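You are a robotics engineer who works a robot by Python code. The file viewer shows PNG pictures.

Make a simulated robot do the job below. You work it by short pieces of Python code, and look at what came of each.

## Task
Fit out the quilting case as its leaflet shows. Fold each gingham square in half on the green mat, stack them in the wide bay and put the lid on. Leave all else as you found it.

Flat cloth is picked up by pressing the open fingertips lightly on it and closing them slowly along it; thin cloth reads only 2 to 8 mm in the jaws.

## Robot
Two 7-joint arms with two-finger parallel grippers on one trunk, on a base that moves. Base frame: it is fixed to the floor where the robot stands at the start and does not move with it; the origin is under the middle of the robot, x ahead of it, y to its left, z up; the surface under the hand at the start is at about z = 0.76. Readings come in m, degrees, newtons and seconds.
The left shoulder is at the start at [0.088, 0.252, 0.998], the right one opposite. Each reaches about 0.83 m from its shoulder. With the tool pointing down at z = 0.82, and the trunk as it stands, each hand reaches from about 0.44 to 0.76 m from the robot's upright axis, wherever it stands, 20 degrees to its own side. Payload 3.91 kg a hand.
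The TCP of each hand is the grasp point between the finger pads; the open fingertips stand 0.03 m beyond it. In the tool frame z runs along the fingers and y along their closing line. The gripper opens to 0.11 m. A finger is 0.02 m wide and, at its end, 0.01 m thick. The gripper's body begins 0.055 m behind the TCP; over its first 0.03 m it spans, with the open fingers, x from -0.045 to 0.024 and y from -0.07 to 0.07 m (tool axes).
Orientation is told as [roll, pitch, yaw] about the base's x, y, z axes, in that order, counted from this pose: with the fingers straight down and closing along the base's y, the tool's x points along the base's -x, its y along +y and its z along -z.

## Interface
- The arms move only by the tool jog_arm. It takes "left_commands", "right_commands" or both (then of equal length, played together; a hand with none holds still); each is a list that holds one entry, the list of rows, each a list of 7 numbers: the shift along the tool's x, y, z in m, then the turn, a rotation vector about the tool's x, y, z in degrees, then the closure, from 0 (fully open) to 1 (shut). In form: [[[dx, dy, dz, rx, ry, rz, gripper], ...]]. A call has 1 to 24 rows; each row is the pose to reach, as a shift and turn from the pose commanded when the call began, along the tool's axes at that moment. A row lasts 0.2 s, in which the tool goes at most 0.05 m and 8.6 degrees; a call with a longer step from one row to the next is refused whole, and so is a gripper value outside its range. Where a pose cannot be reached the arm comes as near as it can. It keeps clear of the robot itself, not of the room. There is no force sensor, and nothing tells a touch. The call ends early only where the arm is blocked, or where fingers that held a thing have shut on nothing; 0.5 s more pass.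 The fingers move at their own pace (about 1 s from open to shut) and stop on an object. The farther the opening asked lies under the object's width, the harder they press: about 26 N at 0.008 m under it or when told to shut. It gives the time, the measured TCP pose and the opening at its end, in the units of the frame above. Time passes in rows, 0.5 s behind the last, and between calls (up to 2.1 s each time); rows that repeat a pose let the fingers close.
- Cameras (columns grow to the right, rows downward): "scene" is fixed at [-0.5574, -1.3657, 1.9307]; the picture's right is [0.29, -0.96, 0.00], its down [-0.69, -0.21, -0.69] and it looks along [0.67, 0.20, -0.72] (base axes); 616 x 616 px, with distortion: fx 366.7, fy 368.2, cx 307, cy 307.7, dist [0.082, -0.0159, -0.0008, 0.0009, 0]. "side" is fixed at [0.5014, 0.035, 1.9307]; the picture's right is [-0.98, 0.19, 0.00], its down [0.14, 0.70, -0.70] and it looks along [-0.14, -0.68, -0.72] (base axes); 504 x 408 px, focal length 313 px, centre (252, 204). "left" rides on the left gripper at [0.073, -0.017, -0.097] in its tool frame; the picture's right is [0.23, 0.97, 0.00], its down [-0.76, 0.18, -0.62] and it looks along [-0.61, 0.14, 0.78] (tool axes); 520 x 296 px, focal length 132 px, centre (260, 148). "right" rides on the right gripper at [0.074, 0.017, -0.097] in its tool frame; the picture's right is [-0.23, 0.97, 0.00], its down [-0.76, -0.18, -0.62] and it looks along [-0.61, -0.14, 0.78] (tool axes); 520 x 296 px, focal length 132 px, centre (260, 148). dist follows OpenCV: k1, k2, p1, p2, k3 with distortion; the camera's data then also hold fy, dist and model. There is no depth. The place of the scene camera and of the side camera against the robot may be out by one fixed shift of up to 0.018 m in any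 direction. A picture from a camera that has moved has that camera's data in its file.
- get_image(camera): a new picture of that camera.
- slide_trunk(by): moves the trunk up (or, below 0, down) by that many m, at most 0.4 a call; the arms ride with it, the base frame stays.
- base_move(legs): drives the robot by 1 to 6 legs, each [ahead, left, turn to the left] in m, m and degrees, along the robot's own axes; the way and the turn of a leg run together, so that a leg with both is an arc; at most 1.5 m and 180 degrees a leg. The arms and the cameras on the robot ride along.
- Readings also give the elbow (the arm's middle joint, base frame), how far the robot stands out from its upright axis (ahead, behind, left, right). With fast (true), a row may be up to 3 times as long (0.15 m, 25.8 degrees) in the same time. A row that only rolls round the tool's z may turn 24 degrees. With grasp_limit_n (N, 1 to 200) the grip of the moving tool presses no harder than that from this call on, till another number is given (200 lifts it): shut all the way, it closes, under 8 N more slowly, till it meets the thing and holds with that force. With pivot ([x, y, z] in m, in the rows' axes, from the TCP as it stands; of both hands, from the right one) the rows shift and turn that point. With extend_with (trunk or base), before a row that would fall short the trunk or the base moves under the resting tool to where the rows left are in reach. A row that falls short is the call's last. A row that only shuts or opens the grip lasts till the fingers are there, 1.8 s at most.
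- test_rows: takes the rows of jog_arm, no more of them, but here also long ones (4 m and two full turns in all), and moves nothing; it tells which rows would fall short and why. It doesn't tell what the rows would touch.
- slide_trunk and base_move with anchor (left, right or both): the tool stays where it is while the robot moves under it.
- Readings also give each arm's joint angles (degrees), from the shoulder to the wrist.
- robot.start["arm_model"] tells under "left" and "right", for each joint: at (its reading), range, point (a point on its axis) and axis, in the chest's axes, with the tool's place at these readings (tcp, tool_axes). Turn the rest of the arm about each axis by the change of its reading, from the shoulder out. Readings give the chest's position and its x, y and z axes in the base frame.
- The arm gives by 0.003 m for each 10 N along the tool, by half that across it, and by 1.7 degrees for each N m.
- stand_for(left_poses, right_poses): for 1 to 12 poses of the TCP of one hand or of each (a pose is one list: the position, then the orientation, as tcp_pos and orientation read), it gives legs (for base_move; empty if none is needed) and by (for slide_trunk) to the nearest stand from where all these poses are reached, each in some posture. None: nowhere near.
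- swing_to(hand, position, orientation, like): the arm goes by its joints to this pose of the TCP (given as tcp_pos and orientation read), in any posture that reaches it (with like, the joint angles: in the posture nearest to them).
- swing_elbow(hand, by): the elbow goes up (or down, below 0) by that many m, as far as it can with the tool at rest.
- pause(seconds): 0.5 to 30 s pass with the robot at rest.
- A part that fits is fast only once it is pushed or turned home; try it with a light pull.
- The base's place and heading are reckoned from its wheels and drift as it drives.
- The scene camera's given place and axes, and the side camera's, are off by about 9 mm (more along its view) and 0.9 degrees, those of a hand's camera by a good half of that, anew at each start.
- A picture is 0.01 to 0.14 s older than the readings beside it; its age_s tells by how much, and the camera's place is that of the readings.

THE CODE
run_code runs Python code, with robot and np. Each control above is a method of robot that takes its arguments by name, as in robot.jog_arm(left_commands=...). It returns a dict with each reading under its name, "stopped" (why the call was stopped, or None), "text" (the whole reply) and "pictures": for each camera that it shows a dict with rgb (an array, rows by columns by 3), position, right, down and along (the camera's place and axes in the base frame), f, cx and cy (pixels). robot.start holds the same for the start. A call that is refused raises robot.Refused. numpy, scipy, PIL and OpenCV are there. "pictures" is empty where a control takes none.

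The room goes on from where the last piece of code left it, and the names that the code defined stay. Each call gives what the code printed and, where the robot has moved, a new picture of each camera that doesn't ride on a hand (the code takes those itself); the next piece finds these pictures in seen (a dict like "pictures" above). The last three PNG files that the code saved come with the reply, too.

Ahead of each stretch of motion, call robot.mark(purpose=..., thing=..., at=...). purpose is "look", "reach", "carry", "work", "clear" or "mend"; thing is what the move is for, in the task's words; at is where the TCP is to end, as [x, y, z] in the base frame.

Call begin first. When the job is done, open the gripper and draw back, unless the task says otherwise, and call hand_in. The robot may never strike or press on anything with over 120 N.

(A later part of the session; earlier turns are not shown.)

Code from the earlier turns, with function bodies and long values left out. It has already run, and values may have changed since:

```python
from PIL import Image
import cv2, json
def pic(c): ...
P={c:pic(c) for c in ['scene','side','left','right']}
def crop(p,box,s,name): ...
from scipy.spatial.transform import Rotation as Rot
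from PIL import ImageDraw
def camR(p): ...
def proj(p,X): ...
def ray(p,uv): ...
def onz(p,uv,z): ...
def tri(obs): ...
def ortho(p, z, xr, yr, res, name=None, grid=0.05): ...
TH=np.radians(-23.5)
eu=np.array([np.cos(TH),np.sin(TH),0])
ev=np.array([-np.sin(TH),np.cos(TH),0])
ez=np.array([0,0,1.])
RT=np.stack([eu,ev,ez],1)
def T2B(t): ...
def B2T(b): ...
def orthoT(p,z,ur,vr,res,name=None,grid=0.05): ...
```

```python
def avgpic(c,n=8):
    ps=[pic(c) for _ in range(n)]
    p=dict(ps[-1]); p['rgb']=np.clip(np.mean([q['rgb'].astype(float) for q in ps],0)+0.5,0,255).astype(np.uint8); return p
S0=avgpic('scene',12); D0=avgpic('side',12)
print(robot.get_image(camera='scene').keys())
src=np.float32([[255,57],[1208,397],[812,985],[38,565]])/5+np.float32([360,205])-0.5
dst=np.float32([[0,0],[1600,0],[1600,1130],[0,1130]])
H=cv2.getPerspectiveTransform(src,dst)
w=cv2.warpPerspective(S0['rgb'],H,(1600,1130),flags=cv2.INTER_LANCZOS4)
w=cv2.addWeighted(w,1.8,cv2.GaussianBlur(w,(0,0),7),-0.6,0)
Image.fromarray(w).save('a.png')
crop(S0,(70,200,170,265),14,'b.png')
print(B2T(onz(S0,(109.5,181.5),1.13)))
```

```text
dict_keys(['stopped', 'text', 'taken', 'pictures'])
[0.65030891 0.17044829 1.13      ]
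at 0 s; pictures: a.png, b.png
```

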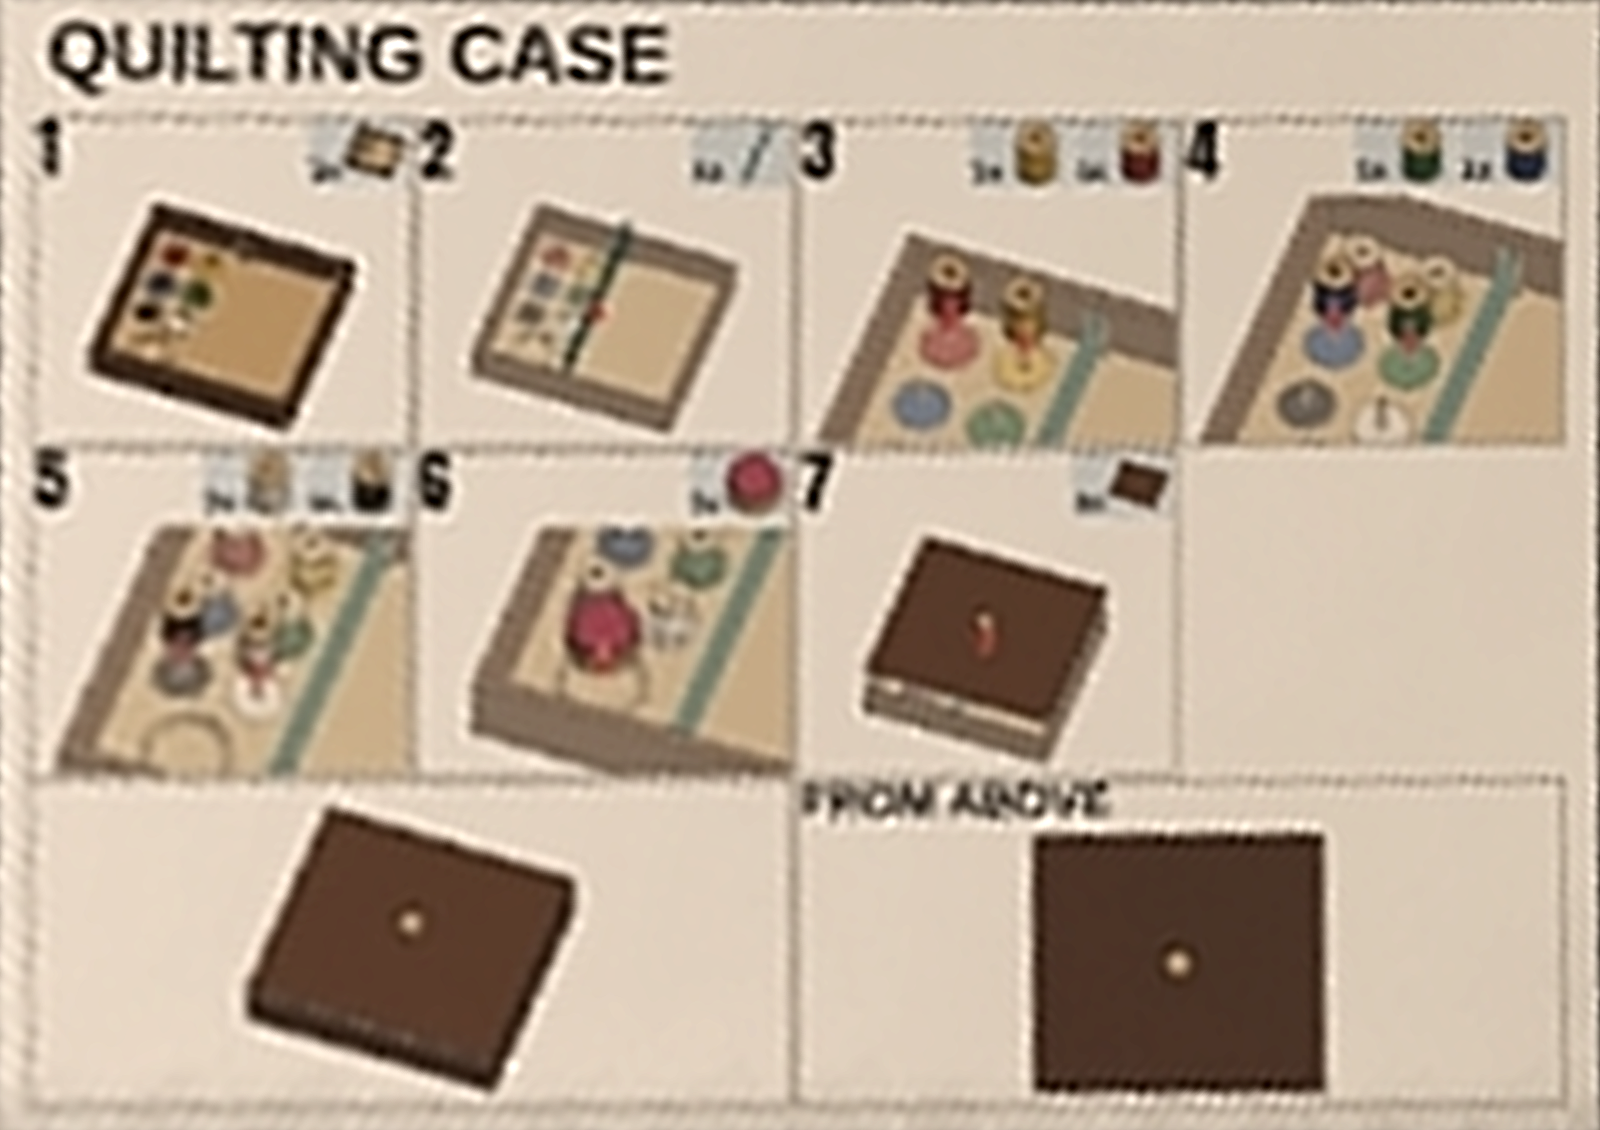

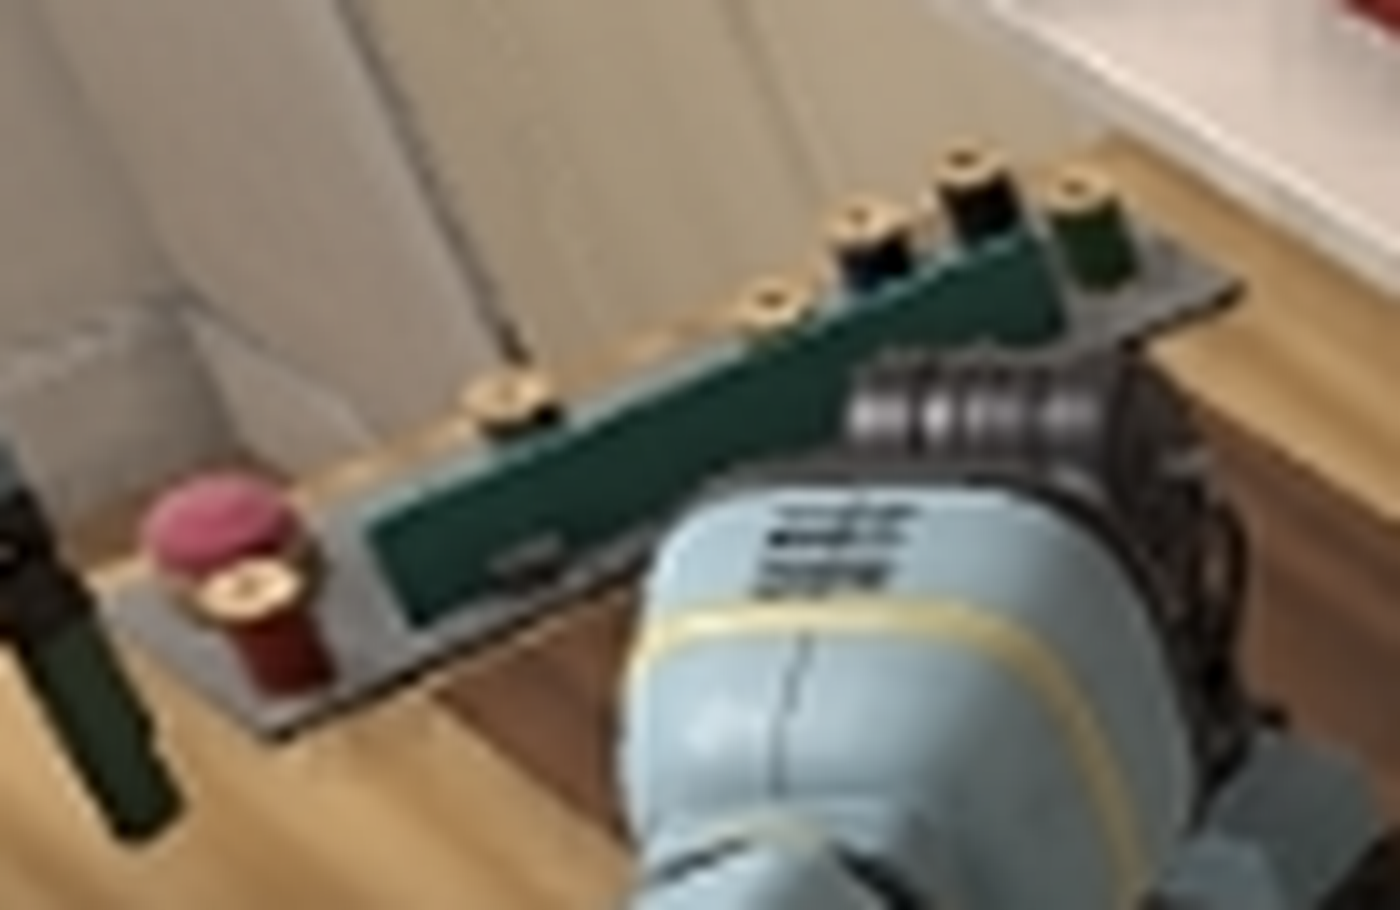

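```python
crop(S0,(0,150,260,480),4,'a.png')
for nm,uv in [('foot1',(83,412)),('foot1b',(55,445)),('foot2',(122,425)),('foot2b',(92,458)),('trestle',(110,352)),('leg2',(196,440))]:
    b=onz(S0,uv,0.0); print(nm,b.round(3),B2T(b).round(3))
AM=robot.start['arm_model']
def fk(h,q,chest):
    m=AM[h]; cp,cR=chest
    R=np.eye(3); t=np.zeros(3); pts=[]
    for i in range(7):
        p=np.array(m['point'][i]); a=np.array(m['axis'][i]); a=a/np.linalg.norm(a)
        pts.append(R@p+t)
        Ri=Rot.from_rotvec(a*np.radians(q[i]-m['at'][i])).as_matrix()
        t=t+R@(p-Ri@p); R=R@Ri
    tcp=R@np.array(m['tcp'])+t; Rt=R@np.array(m['tool_axes']).T
    return cp+cR@tcp, cR@Rt, cp+np.array(pts)@cR.T
def chest_of(r): return np.array(r['chest position']),np.array(r['chest axes']).T
R0=np.diag([-1.,1,-1])
def ori2R(o): return Rot.from_euler('xyz',o,degrees=True).as_matrix()@R0
def R2ori(R): return Rot.from_matrix(R@R0.T).as_euler('xyz',degrees=True)
st=robot.start
for h in ['left','right']:
    p,R,pts=fk(h,st[h+'_joint angles'],chest_of(st)); print(p.round(4),R2ori(R).round(2),st[h+'_tcp_pos'],st[h+'_orientation']);print(pts.round(3))
```

```text
foot1 [ 0.091  0.141 -0.   ] [ 0.027  0.166 -0.   ]
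foot1b [-0.102  0.147  0.   ] [-0.152  0.094  0.   ]
foot2 [ 0.082 -0.113  0.   ] [ 0.12  -0.071  0.   ]
foot2b [-0.11  -0.081 -0.   ] [-0.068 -0.118 -0.   ]
trestle [0.487 0.27  0.   ] [0.339 0.442 0.   ]
leg2 [ 0.115 -0.542  0.   ] [ 0.321 -0.451  0.   ]
[ 0.3615 -0.0584  0.9721] [ 0.18 -0.45  0.16] [0.3617, -0.0584, 0.9721] [0.2, -0.5, 0.2]
[[ 0.088  0.182  0.998]
 [ 0.088  0.252  0.998]
 [ 0.184  0.257  1.026]
 [ 0.406  0.24   1.1  ]
 [ 0.41   0.141  1.127]
 [ 0.36  -0.059  1.162]
 [ 0.361 -0.059  1.107]]
[ 0.3655 -0.4708  0.9468] [-0.05 -0.07  0.4 ] [0.3653, -0.4707, 0.9473] [-0.1, -0.1, 0.4]
[[ 0.088 -0.182  0.998]
 [ 0.088 -0.252  0.998]
 [ 0.074 -0.342  1.037]
 [ 0.069 -0.556  1.135]
 [ 0.171 -0.546  1.144]
 [ 0.365 -0.471  1.137]
 [ 0.365 -0.471  1.082]]
at 0 s; pictures: a.png
```

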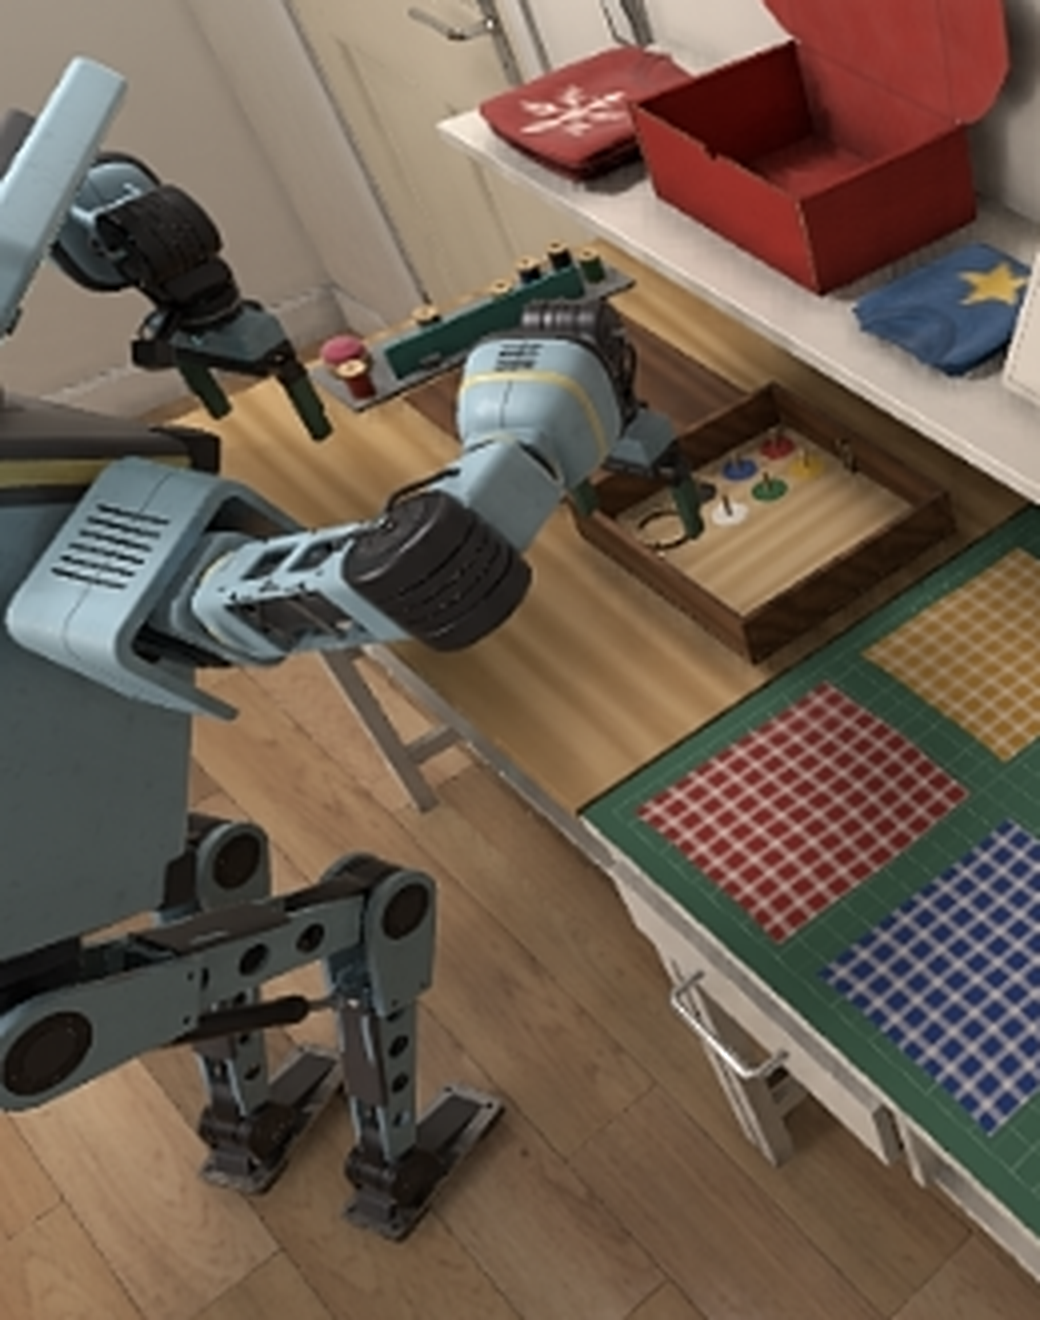

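```python
from scipy.optimize import least_squares
def toolR(tilt,yaw=0,top=True,side=0):
    # fingers tilted toward heading (u turned by yaw); top: camera on far/upper side
    R=R0.copy()
    if top: R=Rot.from_euler('z',180,degrees=True).as_matrix()@R
    R=Rot.from_euler('x',side,degrees=True).as_matrix()@Rot.from_euler('y',-tilt,degrees=True).as_matrix()@R
    return RT@Rot.from_euler('z',yaw,degrees=True).as_matrix()@R
def chest_at(u,v,dz=0,head=-23.5):
    cp,cR=chest_of(robot.start); Rz=Rot.from_euler('z',head,degrees=True).as_matrix()
    return T2B([u,v,dz])+Rz@cp, Rz@cR
def ik(h,p,R,chest,q0,elz=None,w=1e-4):
    lo,hi=np.array(AM[h]['range']).T
    def f(q):
        a,b,pts=fk(h,q,chest)
        e=[*(a-p),*(0.2*Rot.from_matrix(b@R.T).as_rotvec()),*(w*np.radians(q-q0))]
        if elz is not None: e.append(0.02*(pts[3][2]-elz))
        return e
    s=least_squares(f,np.clip(q0,lo+1,hi-1),bounds=(lo,hi),x_scale=50)
    return s.x,np.linalg.norm(s.fun[:6])
chA=chest_at(0.12,-0.08)
rng=np.random.default_rng(0)
np.set_printoptions(suppress=True,linewidth=160,precision=4)
for top in [True,False]:
  for tgt in [(0.67,0.38,0.82),(0.785,-0.17,0.82)]:
    print('top',top,tgt); sols=[]
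    for k in range(14):
        lo,hi=np.array(AM['left']['range']).T
        q,e=ik('left',T2B(tgt),toolR(30,0,top),chA,rng.uniform(lo,hi),elz=1.0)
        if e<1e-3 and not any(np.abs(q-s).max()<10 for s in sols):
            sols.append(q); print('  ',q.round(0),B2T(fk('left',q,chA)[2][3]).round(2))
```

```text
top True (0.67, 0.38, 0.82)
   [  5. 147. -14. 109. 153.  -6. 172.] [0.38 0.36 1.22]
   [ 128.   81.  -94.  109. -106.   61.   32.] [0.29 0.5  1.  ]
   [ -50.   99.   83.  109. -106.   61.   32.] [0.29 0.5  1.  ]
   [127. -22.  93. 109. 120.  86. -89.] [0.53 0.08 1.  ]
top True (0.785, -0.17, 0.82)
   [ 127.   -8.  -94.   57.   65.  -75. -110.] [0.53 0.1  1.  ]
   [ 126.   -8.  -94.   57. -115.   75.   70.] [0.53 0.1  1.  ]
top False (0.67, 0.38, 0.82)
   [-51.  99.  84. 109.  74. -61.  32.] [0.29 0.5  1.  ]
   [  5. 147. -14. 109. -27.   6. 172.] [0.38 0.36 1.22]
   [129.  81. -96. 109.  74. -61.  32.] [0.29 0.5  1.  ]
   [ -47.   99.   79.  109. -105.   60. -148.] [0.29 0.5  1.  ]
   [ 130.   81.  -97.  109. -106.   61. -148.] [0.29 0.5  1.  ]
top False (0.785, -0.17, 0.82)
   [127.  -8. -94.  57.  65. -75.  70.] [0.53 0.1  1.  ]
   [ 127.   -8.  -94.   57. -115.   75. -110.] [0.53 0.1  1.  ]
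at 0 s; pictures: none, as the robot has not moved
```

```python
LAST=dict(robot.start)
def upd(r,show=True):
    global LAST
    LAST={**LAST,**r}
    if show:
        if r.get('stopped'): print('STOPPED:',r['stopped'])
        for h in ['left','right']:
            R=ori2R(LAST[h+'_orientation'])
            print(h,'T',B2T(LAST[h+'_tcp_pos']).round(4),'w',LAST[h+'_width'],'elbowT',B2T(LAST[h+'_elbow']).round(3),'q',LAST[h+'_joint angles'],'ori',LAST[h+'_orientation'])
        print('t',LAST['clock'],'base',LAST['robot x, y, heading'],'chest',LAST['chest position'])
    return r
def leg_to(u,v,head=-23.5):
    x,y,h=LAST['robot x, y, heading']
    d=T2B([u,v,0])[:2]-[x,y]; c,s=np.cos(np.radians(h)),np.sin(np.radians(h))
    d=np.array([c*d[0]+s*d[1],-s*d[0]+c*d[1]]); th=np.radians(head-h)
    if abs(th)>1e-4:
        V=np.array([[np.sin(th),-(1-np.cos(th))],[1-np.cos(th),np.sin(th)]])/th
        d=np.linalg.solve(V,d)
    return [float(d[0]),float(d[1]),float(head-h)]
leg=leg_to(0.12,-0.11); print(leg)
robot.mark(purpose='reach',thing='divider',at=list(T2B([0.48,-0.168,0.972])))
r=upd(robot.base_move(legs=[leg])); print(r['text']); print(B2T([*r['robot x, y, heading'][:2],0]))
L1=pic('left'); R1=pic('right')
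crop(L1,(0,0,520,296),2.5,'l.png'); crop(R1,(0,0,520,296),2.5,'r.png')
```

```text
[0.09552866754579892, -0.133589550055533, -23.6]
left T [ 0.4808 -0.1686  0.9722] w 0.11 elbowT [0.537 0.118 1.062] q [135.5, 0.6, -69.4, 103.2, -75.7, 107.8, -73.4] ori [0.2, -0.4, -23.8]
right T [ 0.4817 -0.5808  0.9472] w 0.11 elbowT [ 0.184 -0.664  1.134] q [56.3, 115.1, -11.2, 118.5, 115.6, -88.0, 20.6] ori [-0.1, -0.1, -23.5]
t 3.0 base [0.0662, -0.1402, -24.0] chest [0.133, -0.1753, 1.0084]
clock: 3.0
left_tcp_pos: [0.3737, -0.3463, 0.9722]
left_orientation: [0.2, -0.4, -23.8]
left_width: 0.11
left_joint angles: [135.5, 0.6, -69.4, 103.2, -75.7, 107.8, -73.4]
left_elbow: [0.5391, -0.106, 1.0621]
right_tcp_pos: [0.2102, -0.7247, 0.9472]
right_orientation: [-0.1, -0.1, -23.5]
right_width: 0.11
right_joint angles: [56.3, 115.1, -11.2, 118.5, 115.6, -88.0, 20.6]
right_elbow: [-0.0961, -0.682, 1.1341]
trunk travel left (down, up): [-0.256, 0.259]
robot x, y, heading: [0.0662, -0.1402, -24.0]
stands out: [0.48, 0.32, 0.32, 0.63]
chest position: [0.133, -0.1753, 1.0084]
chest axes: [[0.7402, -0.3285, -0.5867], [0.4058, 0.9139, 0.0004], [0.5361, -0.2384, 0.8098]]
[ 0.1166 -0.1022  0.    ]
at 3 s; pictures: scene, side, l.png, r.png
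```

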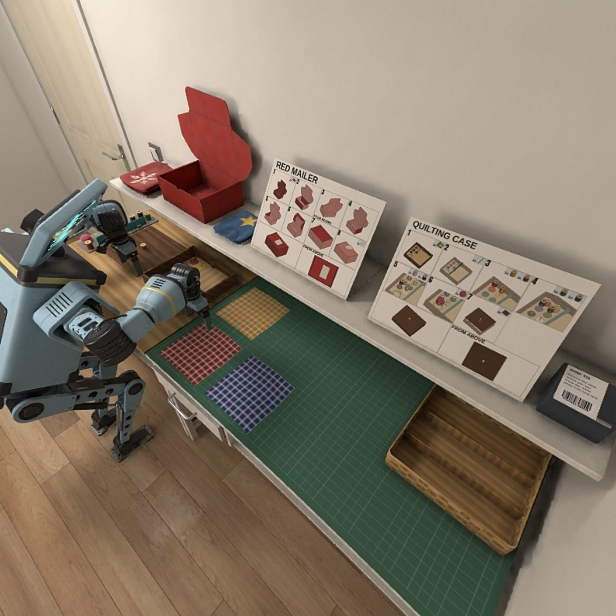

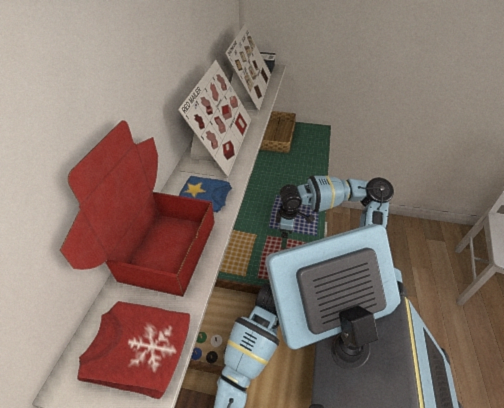

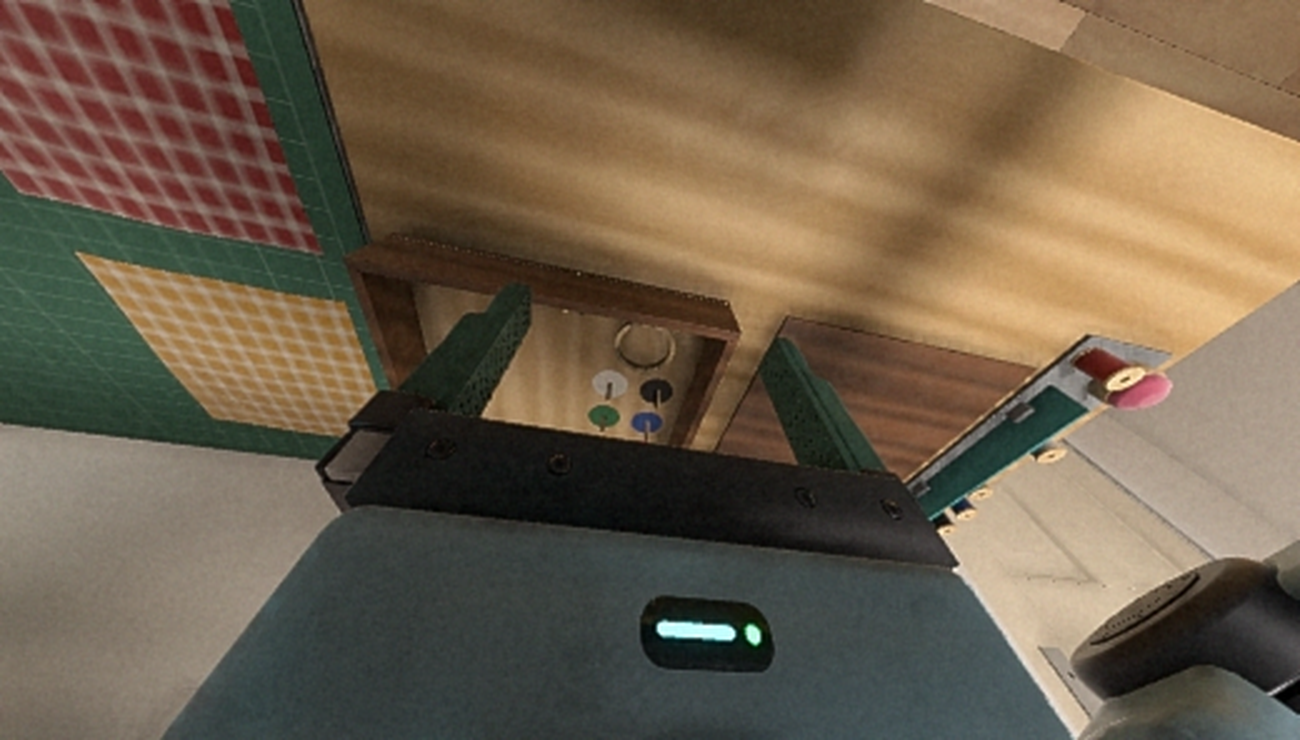

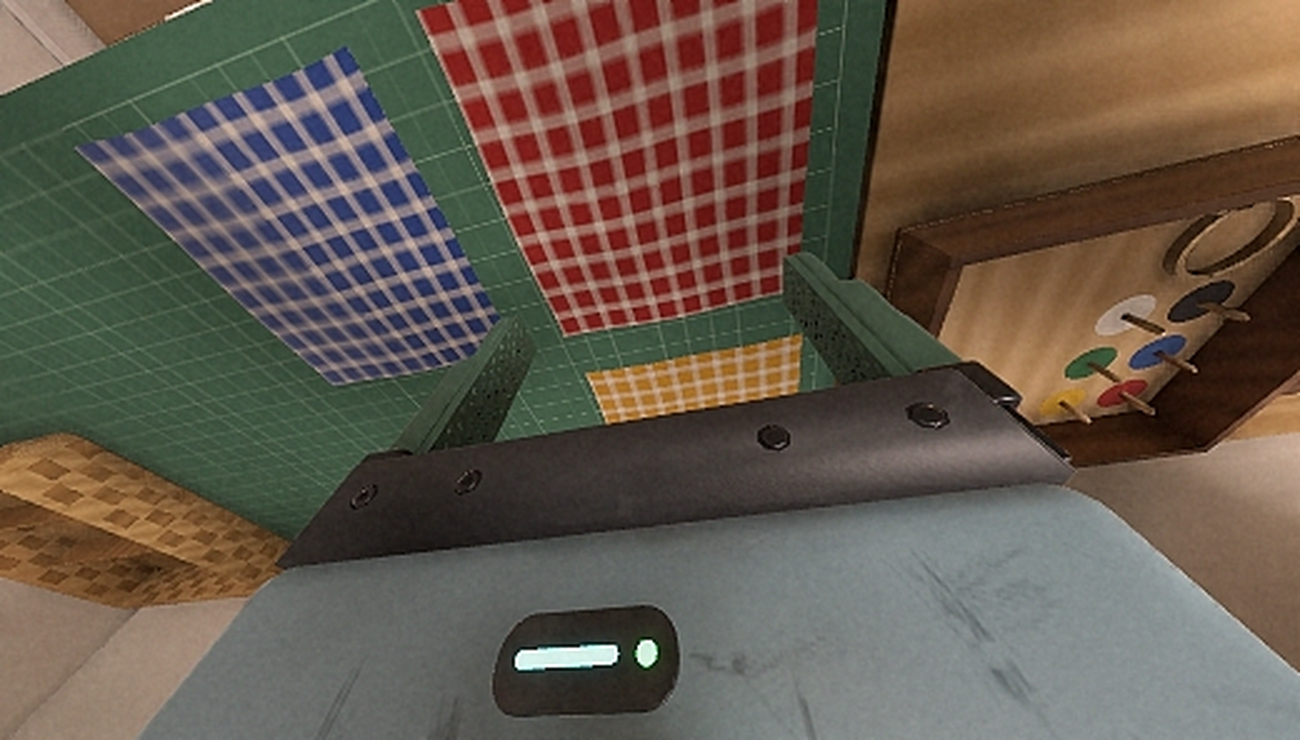

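```python
for nm,a,b in [('top near',(96.1,237.6),(436.8,164)),('bot near',(99.4,244.9),(425.2,153.2)),('red top',(87.8,242.3),(450,151.2)),('sp2',(106.2,228.5),(419.6,181.6))]:
    X,e=tri([(S0,a),(L1,b)]); print(nm,B2T(X),e)
for uv in [(96.1,237.6),(143.2,216.3)]: print(B2T(onz(S0,uv,0.82)))
for uv in [(99.4,244.9),(146.1,223.2)]: print(B2T(onz(S0,uv,0.766)))
from scipy.interpolate import CubicSpline, PchipInterpolator
from scipy.spatial.transform import RotationSpline, Slerp
CMD={}
def sync(h,g=None):
    CMD[h]=dict(p=np.array(LAST[h+'_tcp_pos'],float),R=ori2R(LAST[h+'_orientation']),g=CMD.get(h,{}).get('g',0.0) if g is None else g)
sync('left');sync('right')
def G(w): return float(np.clip(1-w/0.11,0,1))
def plan(h,wps,v=0.045,w=8.0,n=None,start=None,ease=0.25):
    """wps: list of (posT, R or None, closure or None) -> list of (pB,R,g)"""
    c=start or CMD[h]; ps=[c['p']];Rs=[c['R']];gs=[c['g']]
    for p,R,g in wps:
        ps.append(T2B(p) if p is not None else ps[-1]);Rs.append(R if R is not None else Rs[-1]);gs.append(g if g is not None else gs[-1])
    ps=np.array(ps);rs=Rot.from_matrix(np.array(Rs))
    seg=np.maximum(np.maximum(np.linalg.norm(np.diff(ps,axis=0),axis=1)/v,np.degrees((rs[:-1].inv()*rs[1:]).magnitude())/w),1e-3)
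    s=np.r_[0,np.cumsum(seg)]
    fp=PchipInterpolator(s,B2T(ps)); fr=Slerp(s,rs); fg=PchipInterpolator(s,gs)
    ss=np.linspace(0,s[-1],600)
    d=np.maximum(np.linalg.norm(np.diff(fp(ss),axis=0),axis=1)/v,np.degrees((fr(ss[:-1]).inv()*fr(ss[1:])).magnitude())/w)+1e-9
    cum=np.r_[0,np.cumsum(d)]; Ltot=cum[-1]
    N=n or max(1,int(np.ceil(Ltot+ (1.0 if Ltot>1.5 else 0))))
    # trapezoid speed
    sp=np.ones(N)
    if N>=3: sp[0]=sp[-1]=0.5
    if N>=6 and Ltot<=N-1.8: sp[0]=sp[-1]=0.35; sp[1]=sp[-2]=0.75
    tt=np.cumsum(sp)/sp.sum()*Ltot
    si=np.clip(np.interp(tt,cum,ss),0,s[-1]); si[-1]=s[-1]
    return [(T2B(fp(x)),fr(x).as_matrix(),float(np.clip(fg(x),0,1))) for x in si]
def rows_of(h,poses):
    c=CMD[h]
    return [[*map(float,c['R'].T@(p-c['p'])),*map(float,Rot.from_matrix(c['R'].T@R).as_rotvec(degrees=True)),float(g)] for p,R,g in poses]
def simq(h,poses,show=True):
    q=np.array(LAST[h+'_joint angles']);ch=chest_of(LAST)
    for p,R,g in poses:
        q,e=ik(h,p,R,ch,q,w=1e-3)
        pts=B2T(fk(h,q,ch)[2])
        if show: print(B2T(p).round(3),q.round(0),'e%.4f'%e,'el',pts[3].round(2),'wr',pts[5].round(2))
    return q
for sgn in [1,-1]:
    wps=[((0.50,0.0,0.965),toolR(0,sgn*60,False),None),((0.55,0.2,0.945),toolR(15,0,False)@Rot.from_euler('z',-sgn*120,degrees=True).as_matrix(),None),((0.62,0.37,0.90),toolR(30),G(0.04))]
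    ps=plan('left',wps,w=8.4); print(sgn,len(ps)); simq('left',ps[2::3])
```

```text
top near [0.5425 0.3175 0.8306] [array([ 0.9, -0.3]), array([ 2. , -1.1])]
bot near [0.5232 0.2604 0.825 ] [array([ 0.6, -0.3]), array([ 1.2, -0.9])]
red top [0.5172 0.3855 0.7872] [array([ 0.8, -0.8]), array([ 1.2, -2. ])]
sp2 [0.6127 0.3463 0.8325] [array([1. , 0.2]), array([ 2.3, -0.1])]
[0.5431 0.3358 0.82  ]
[0.8043 0.3341 0.82  ]
[0.546  0.3529 0.766 ]
[0.8128 0.3506 0.766 ]
1 23
[ 0.485 -0.113  0.971] [136.  11. -70. 111. -72. 107. -54.] e0.0000 el [0.54 0.17 1.06] wr [ 0.48 -0.11  1.16]
[ 0.494 -0.043  0.967] [136.  24. -70. 119. -69. 106. -34.] e0.0000 el [0.52 0.25 1.06] wr [ 0.49 -0.04  1.16]
[0.506 0.033 0.963] [136.  39. -70. 126. -70. 105. -18.] e0.0000 el [0.48 0.33 1.06] wr [0.5  0.04 1.15]
[0.526 0.117 0.955] [135.  56. -70. 131. -75. 104.  -8.] e0.0000 el [0.42 0.4  1.04] wr [0.5  0.12 1.14]
[0.549 0.197 0.945] [133.  70. -70. 130. -84. 101.   0.] e0.0000 el [0.35 0.45 1.02] wr [0.5  0.2  1.13]
[0.575 0.27  0.931] [130.  82. -72. 126. -90.  91.   8.] e0.0000 el [0.29 0.47 1.01] wr [0.51 0.28 1.11]
[0.604 0.338 0.911] [126.  89. -75. 119. -95.  80.  19.] e0.0000 el [0.25 0.48 1.  ] wr [0.52 0.34 1.08]
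-1 23
[ 0.485 -0.113  0.971] [132.   9. -66. 112. -75. 111. -94.] e0.0000 el [0.54 0.17 1.04] wr [ 0.48 -0.11  1.16]
[ 0.494 -0.041  0.967] [ 127.   20.  -61.  119.  -73.  115. -122.] e0.0000 el [0.53 0.23 1.02] wr [ 0.49 -0.04  1.16]
[0.506 0.035 0.963] [ 128.   35.  -60.  126.  -72.  115. -156.] e0.0000 el [0.5  0.31 1.02] wr [0.5  0.03 1.15]
[0.526 0.118 0.955] [ 129.   46.  -62.  136.  -77.  115. -172.] e0.0571 el [0.46 0.36 1.03] wr [0.46 0.08 1.14]
[0.549 0.198 0.945] [ 140.   48.  -78.  144.  -84.  115. -172.] e0.1586 el [0.45 0.37 1.06] wr [0.43 0.06 1.1 ]
[0.575 0.27  0.931] [ 170.   29. -147.  144. -126.   84. -172.] e0.2148 el [0.44 0.29 1.19] wr [0.46 0.08 0.96]
[0.604 0.338 0.911] [ 165.   25. -147.  144. -128.   97. -172.] e0.2841 el [0.47 0.27 1.17] wr [0.45 0.07 0.94]
at 3 s; pictures: none, as the robot has not moved
```

```python
def run(pl=None,pr=None,show=True,**kw):
    args={}
    if pl is not None and pr is not None:
        n=max(len(pl),len(pr)); pl=pl+[pl[-1]]*(n-len(pl)); pr=pr+[pr[-1]]*(n-len(pr))
    if pl is not None: args['left_commands']=[rows_of('left',pl)]
    if pr is not None: args['right_commands']=[rows_of('right',pr)]
    r=robot.jog_arm(**args,**kw); upd(r,False)
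    if r.get('stopped'): print('STOPPED:',r['stopped']); print(r['text'][:600])
    for h,ps in (('left',pl),('right',pr)):
        if ps is None: continue
        p,R,g=ps[-1]; CMD[h]=dict(p=np.array(p),R=R,g=g)
        dp=B2T(np.array(LAST[h+'_tcp_pos'])-p); dr=B2T(Rot.from_matrix(ori2R(LAST[h+'_orientation'])@R.T).as_rotvec(degrees=True))
        if show: print(h,'T',B2T(LAST[h+'_tcp_pos']).round(4),'err mm',(dp*1000).round(1),'deg',dr.round(2),'w',LAST[h+'_width'],'el',B2T(LAST[h+'_elbow']).round(3),'q',np.round(LAST[h+'_joint angles']),'chestz',LAST['chest position'][2],'t',LAST['clock'])
        if r.get('stopped'): sync(h)
    return r
def mark(pu,th,at): robot.mark(purpose=pu,thing=th,at=[float(x) for x in T2B(at)])
PICS=[]
def hp(h='left',name='l.png',s=2.5,n=1):
    p=pic(h) if n==1 else avgpic(h,n)
    p['tp']=np.array(LAST[h+'_tcp_pos']);p['tR']=ori2R(LAST[h+'_orientation']);p['w']=LAST[h+'_width'];p['h']=h;p['q']=LAST[h+'_joint angles']
    PICS.append(p)
    if name: crop(p,(0,0,520,296),s,name)
    return p
wps=[((0.50,0.0,0.965),toolR(0,60,False),None),((0.55,0.2,0.945),toolR(15,0,False)@Rot.from_euler('z',-120,degrees=True).as_matrix(),None),((0.635,0.355,0.895),toolR(30),G(0.04))]
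ps=plan('left',wps,w=8.3); print(len(ps))
t=robot.test_rows(left_commands=[rows_of('left',ps)]); print(t['text'])
mark('reach','divider',wps[-1][0])
r=run(ps)
A1=hp(n=4)
```

```text
24
left hand would fall short: row 4, 5, 6, 7, 8, 9, 10, 11, 12, 13, 14, 15, 16, 17, 18, 19, 20, 21, 22, 23, 24 (row 4: the arm would meet the robot's body; short by 0.024 m and 9.0 degrees; another posture of the arm reaches the last pose; with extend_with the robot looks for a place from which the rows are in reach)
left T [ 0.4836 -0.1237  0.971 ] err mm [-151.4 -478.7   76. ] deg [  43.15    6.55 -157.8 ] w 0.11 el [0.525 0.176 1.104] q [144.  11. -77. 110. -68.  99. -60.] chestz 1.0083 t 4.3
at 4 s; pictures: scene, side, l.png
```

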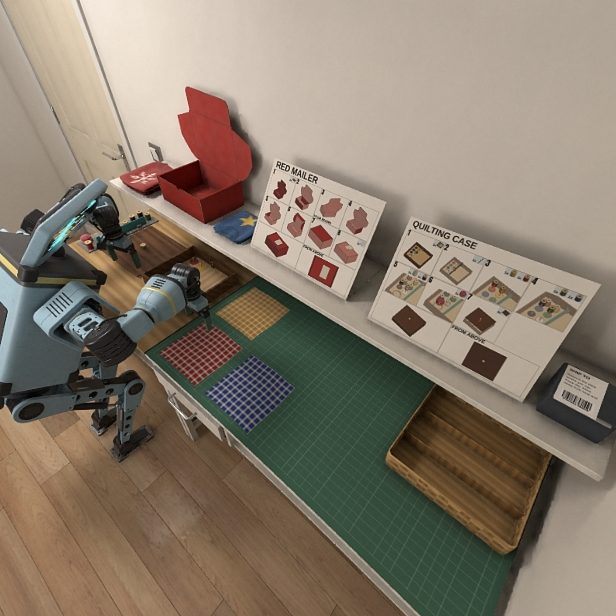

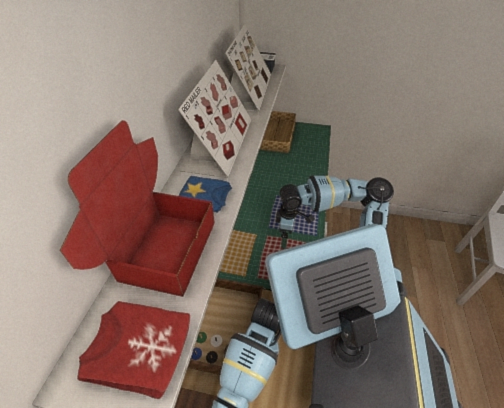

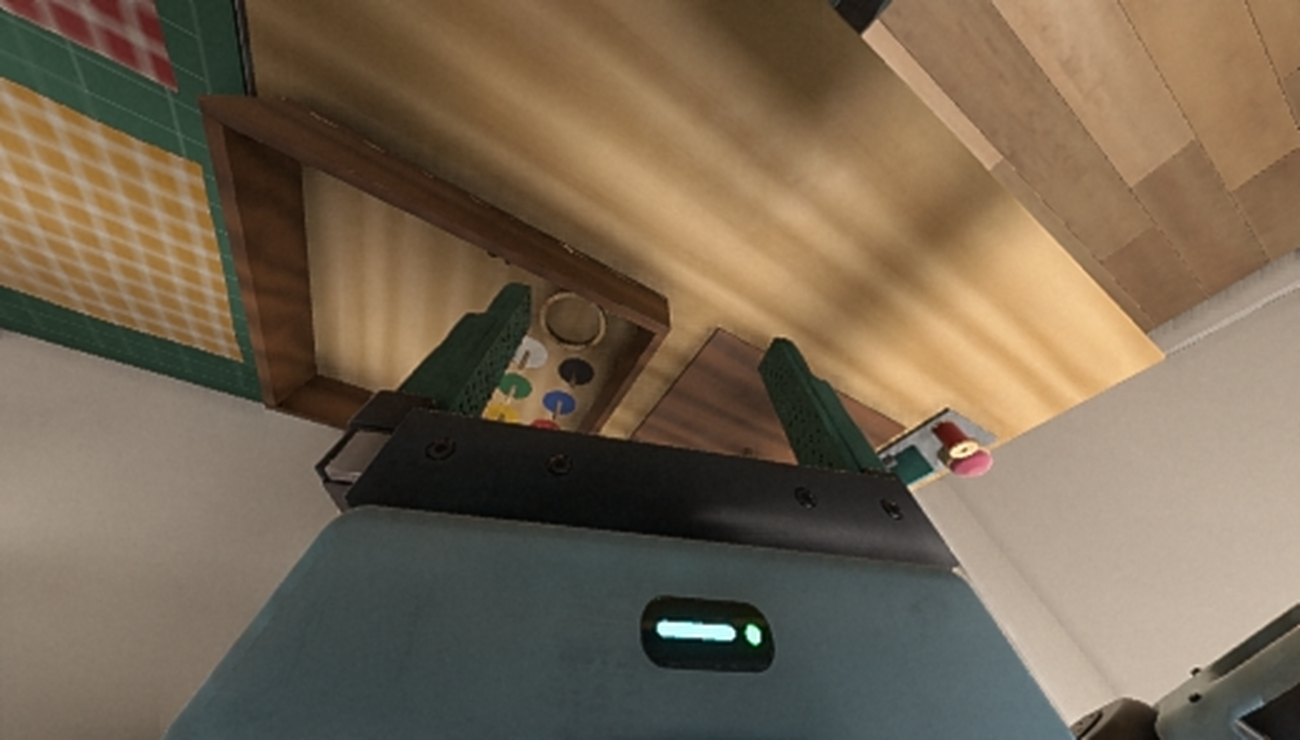

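```python
print(r['text'][:300]); print([k for k in r.keys()]); print({k:v for k,v in t.items()})
sync('left',0.0)
def test(pl=None,pr=None,**kw):
    args={}
    if pl is not None and pr is not None:
        n=max(len(pl),len(pr)); pl=pl+[pl[-1]]*(n-len(pl)); pr=pr+[pr[-1]]*(n-len(pr))
    if pl is not None: args['left_commands']=[rows_of('left',pl)]
    if pr is not None: args['right_commands']=[rows_of('right',pr)]
    return robot.test_rows(**args,**kw)['text']
def rollR(tilt,roll): return toolR(tilt,0,False)@Rot.from_euler('z',-roll,degrees=True).as_matrix()
for u1,z1 in [(0.49,0.92),(0.51,0.92),(0.52,0.90),(0.54,0.90)]:
    wps=[((u1,-0.04,z1),rollR(5,55),None),((0.57,0.18,0.90),rollR(18,120),None),((0.635,0.355,0.895),toolR(30),G(0.04))]
    ps=plan('left',wps,w=8.3); print(u1,z1,len(ps),test(ps))
```

```text
clock: 4.3
left_tcp_pos: [0.3942, -0.3063, 0.971]
left_orientation: [0.1, -0.6, -6.6]
left_width: 0.11
left_joint angles: [143.5, 10.9, -77.0, 110.2, -68.4, 99.1, -59.7]
left_elbow: [0.5521, -0.0479, 1.1041]
left hand out of reach, approached as far as the arm can: row 4 (row 4: the arm would meet t
['stopped', 'text', 'clock', 'left_tcp_pos', 'left_orientation', 'left_width', 'left_joint angles', 'left_elbow', 'left hand out of reach, approached as far as the arm can', 'right_tcp_pos', 'right_orientation', 'right_width', 'right_joint angles', 'right_elbow', "left joints allow a turn about the tool's z of", 'trunk travel left (down, up)', 'robot x, y, heading', 'stands out', 'chest position', 'chest axes', 'pictures']
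{'stopped': None, 'text': "left hand would fall short: row 4, 5, 6, 7, 8, 9, 10, 11, 12, 13, 14, 15, 16, 17, 18, 19, 20, 21, 22, 23, 24 (row 4: the arm would meet the robot's body; short by 0.024 m and 9.0 degrees; another posture of the arm reaches the last pose; with extend_with the robot looks for a place from which the rows are in reach)", 'left hand would fall short': "row 4, 5, 6, 7, 8, 9, 10, 11, 12, 13, 14, 15, 16, 17, 18, 19, 20, 21, 22, 23, 24 (row 4: the arm would meet the robot's body; short by 0.024 m and 9.0 degrees; another posture of the arm reaches the last pose; with extend_with the robot looks for a place from which the rows are in reach)", 'pictures': {}}
0.49 0.92 21 every row is in reach
0.51 0.92 21 every row is in reach
0.52 0.9 21 every row is in reach
0.54 0.9 21 every row is in reach
at 4 s; pictures: scene, side
```

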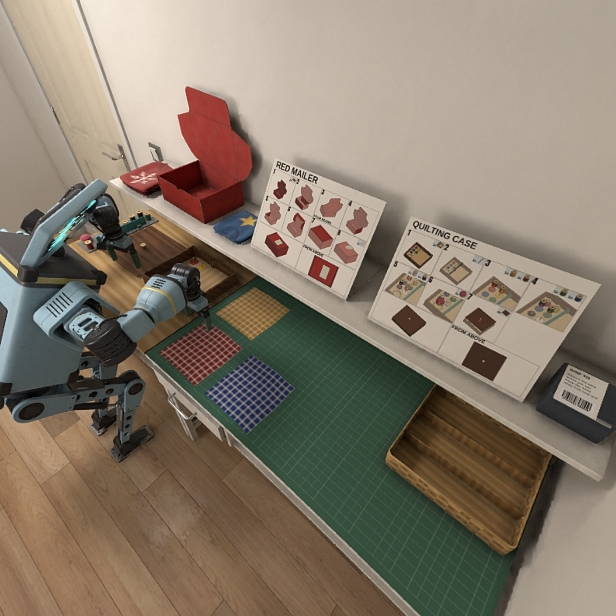

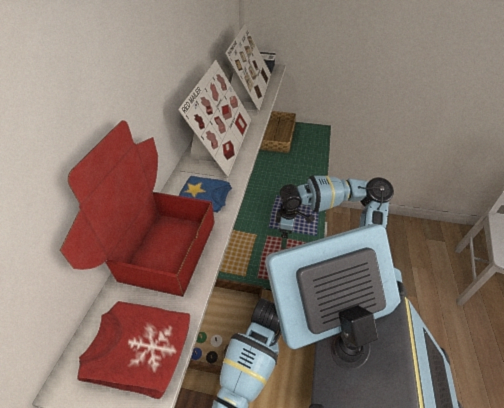

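```python
_run=run
def run(pl=None,pr=None,show=True,force=False,**kw):
    tx=test(pl,pr)
    if 'every row is in reach' not in tx or 'short' in tx:
        print('TEST:',tx)
        if not force: raise RuntimeError('not moved')
    r=_run(pl,pr,show,**kw)
    bad=[k for k in r if 'out of reach' in k or 'blocked' in k or 'backed' in k]
    for k in bad:
        print('!!',k,r[k])
    if bad:
        for h,ps in (('left',pl),('right',pr)):
            if ps is not None: sync(h)
    return r
wps=[((0.51,-0.04,0.92),rollR(5,55),None),((0.57,0.18,0.90),rollR(18,120),None),((0.635,0.355,0.895),toolR(30),G(0.04))]
ps=plan('left',wps,w=8.3)
mark('reach','divider',wps[-1][0])
r=run(ps)
A1=hp(n=4)
```

```text
left T [0.6364 0.3547 0.8935] err mm [ 1.4 -0.3 -1.5] deg [-0.26  0.2  -0.05] w 0.0403 el [0.262 0.474 1.005] q [133.  87. -86. 114. -99.  73.  30.] chestz 1.0086 t 8.9
at 9 s; pictures: scene, side, l.png
```

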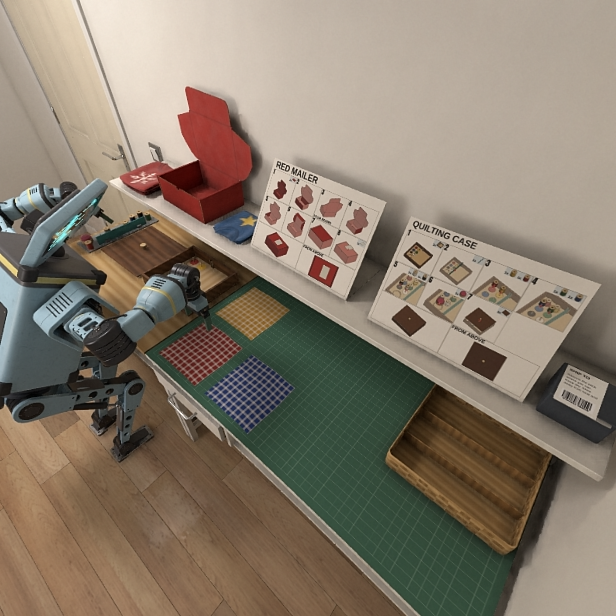

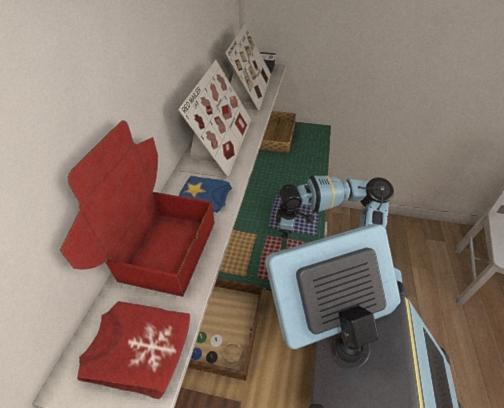

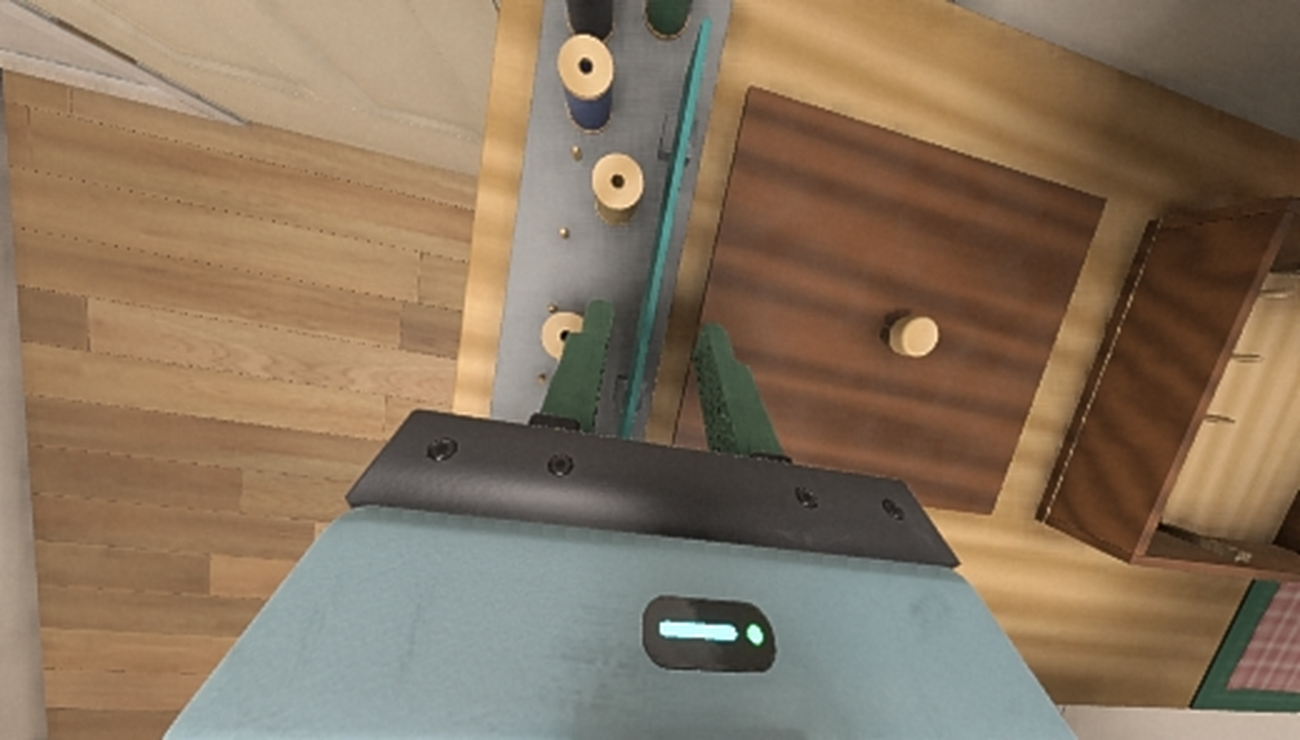

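```python
def zoom(p,box,s,name=None,pts=None,step=10,gamma=1.0,lines=None):
    rgb=p['rgb']
    if gamma!=1: rgb=(255*(rgb/255.)**gamma).astype(np.uint8)
    im=Image.fromarray(rgb).crop(box); im=im.resize((int(im.width*s),int(im.height*s)),Image.BICUBIC)
    d=ImageDraw.Draw(im,'RGBA')
    if step:
      for x in range(int(np.ceil(box[0]/step)*step),box[2],step):
        X=(x-box[0])*s; d.line([(X,0),(X,im.height)],fill=(0,255,255,35)); d.text((X+2,1),str(x),fill=(0,255,255,255))
      for y in range(int(np.ceil(box[1]/step)*step),box[3],step):
        Y=(y-box[1])*s; d.line([(0,Y),(im.width,Y)],fill=(0,255,255,35)); d.text((1,Y+1),str(y),fill=(0,255,255,255))
    if pts is not None:
        for u,v in np.reshape(pts,(-1,2)):
            X=(u-box[0])*s;Y=(v-box[1])*s; d.ellipse([X-2,Y-2,X+2,Y+2],fill=(255,0,0,255))
    for ln in lines or []:
        d.line([((u-box[0])*s,(v-box[1])*s) for u,v in ln],fill=(255,0,0,200))
    if name: im.save(name)
    return im
def side_by(ims,name,vert=False):
    if vert:
        W=max(i.width for i in ims);Hh=sum(i.height for i in ims);o=Image.new('RGB',(W,Hh));y=0
        for i in ims:o.paste(i,(0,y));y+=i.height
    else:
        W=sum(i.width for i in ims);Hh=max(i.height for i in ims);o=Image.new('RGB',(W,Hh));x=0
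        for i in ims:o.paste(i,(x,0));x+=i.width
    o.save(name)
def fingerlines(p,w):
    ls=[]
    for sg in(-1,1):
        y0=sg*w/2;y1=sg*(w/2+0.01)
        for pts in ([(0.01,y0,-0.03),(0.01,y0,0.03),(-0.01,y0,0.03),(-0.01,y0,-0.03)],[(0.01,y0,0.03),(0.01,y1,0.03),(0.01,y1,-0.03)]):
            ls.append(proj(p,p['tp']+np.array(pts)@p['tR'].T))
    return ls
A0=PICS[0]
side_by([zoom(A1,(150,100,370,200),7,lines=fingerlines(A1,0.0403),gamma=0.7),zoom(A0,(150,100,370,200),7,lines=fingerlines(A0,0.11),gamma=0.7)],'a.png',True)
for p in (A0,A1): print(p['tR'].T@(p['position']-p['tp']), camR(p)@p['tR'])
```

```text
[ 0.0726 -0.0157 -0.0974] [[ 0.225   0.9744  0.0011]
 [-0.7624  0.1768 -0.6225]
 [-0.6067  0.1392  0.7826]]
[ 0.073  -0.0184 -0.0974] [[ 0.2267  0.974  -0.0011]
 [-0.7621  0.1767 -0.6229]
 [-0.6065  0.1421  0.7823]]
at 9 s; pictures: a.png
```

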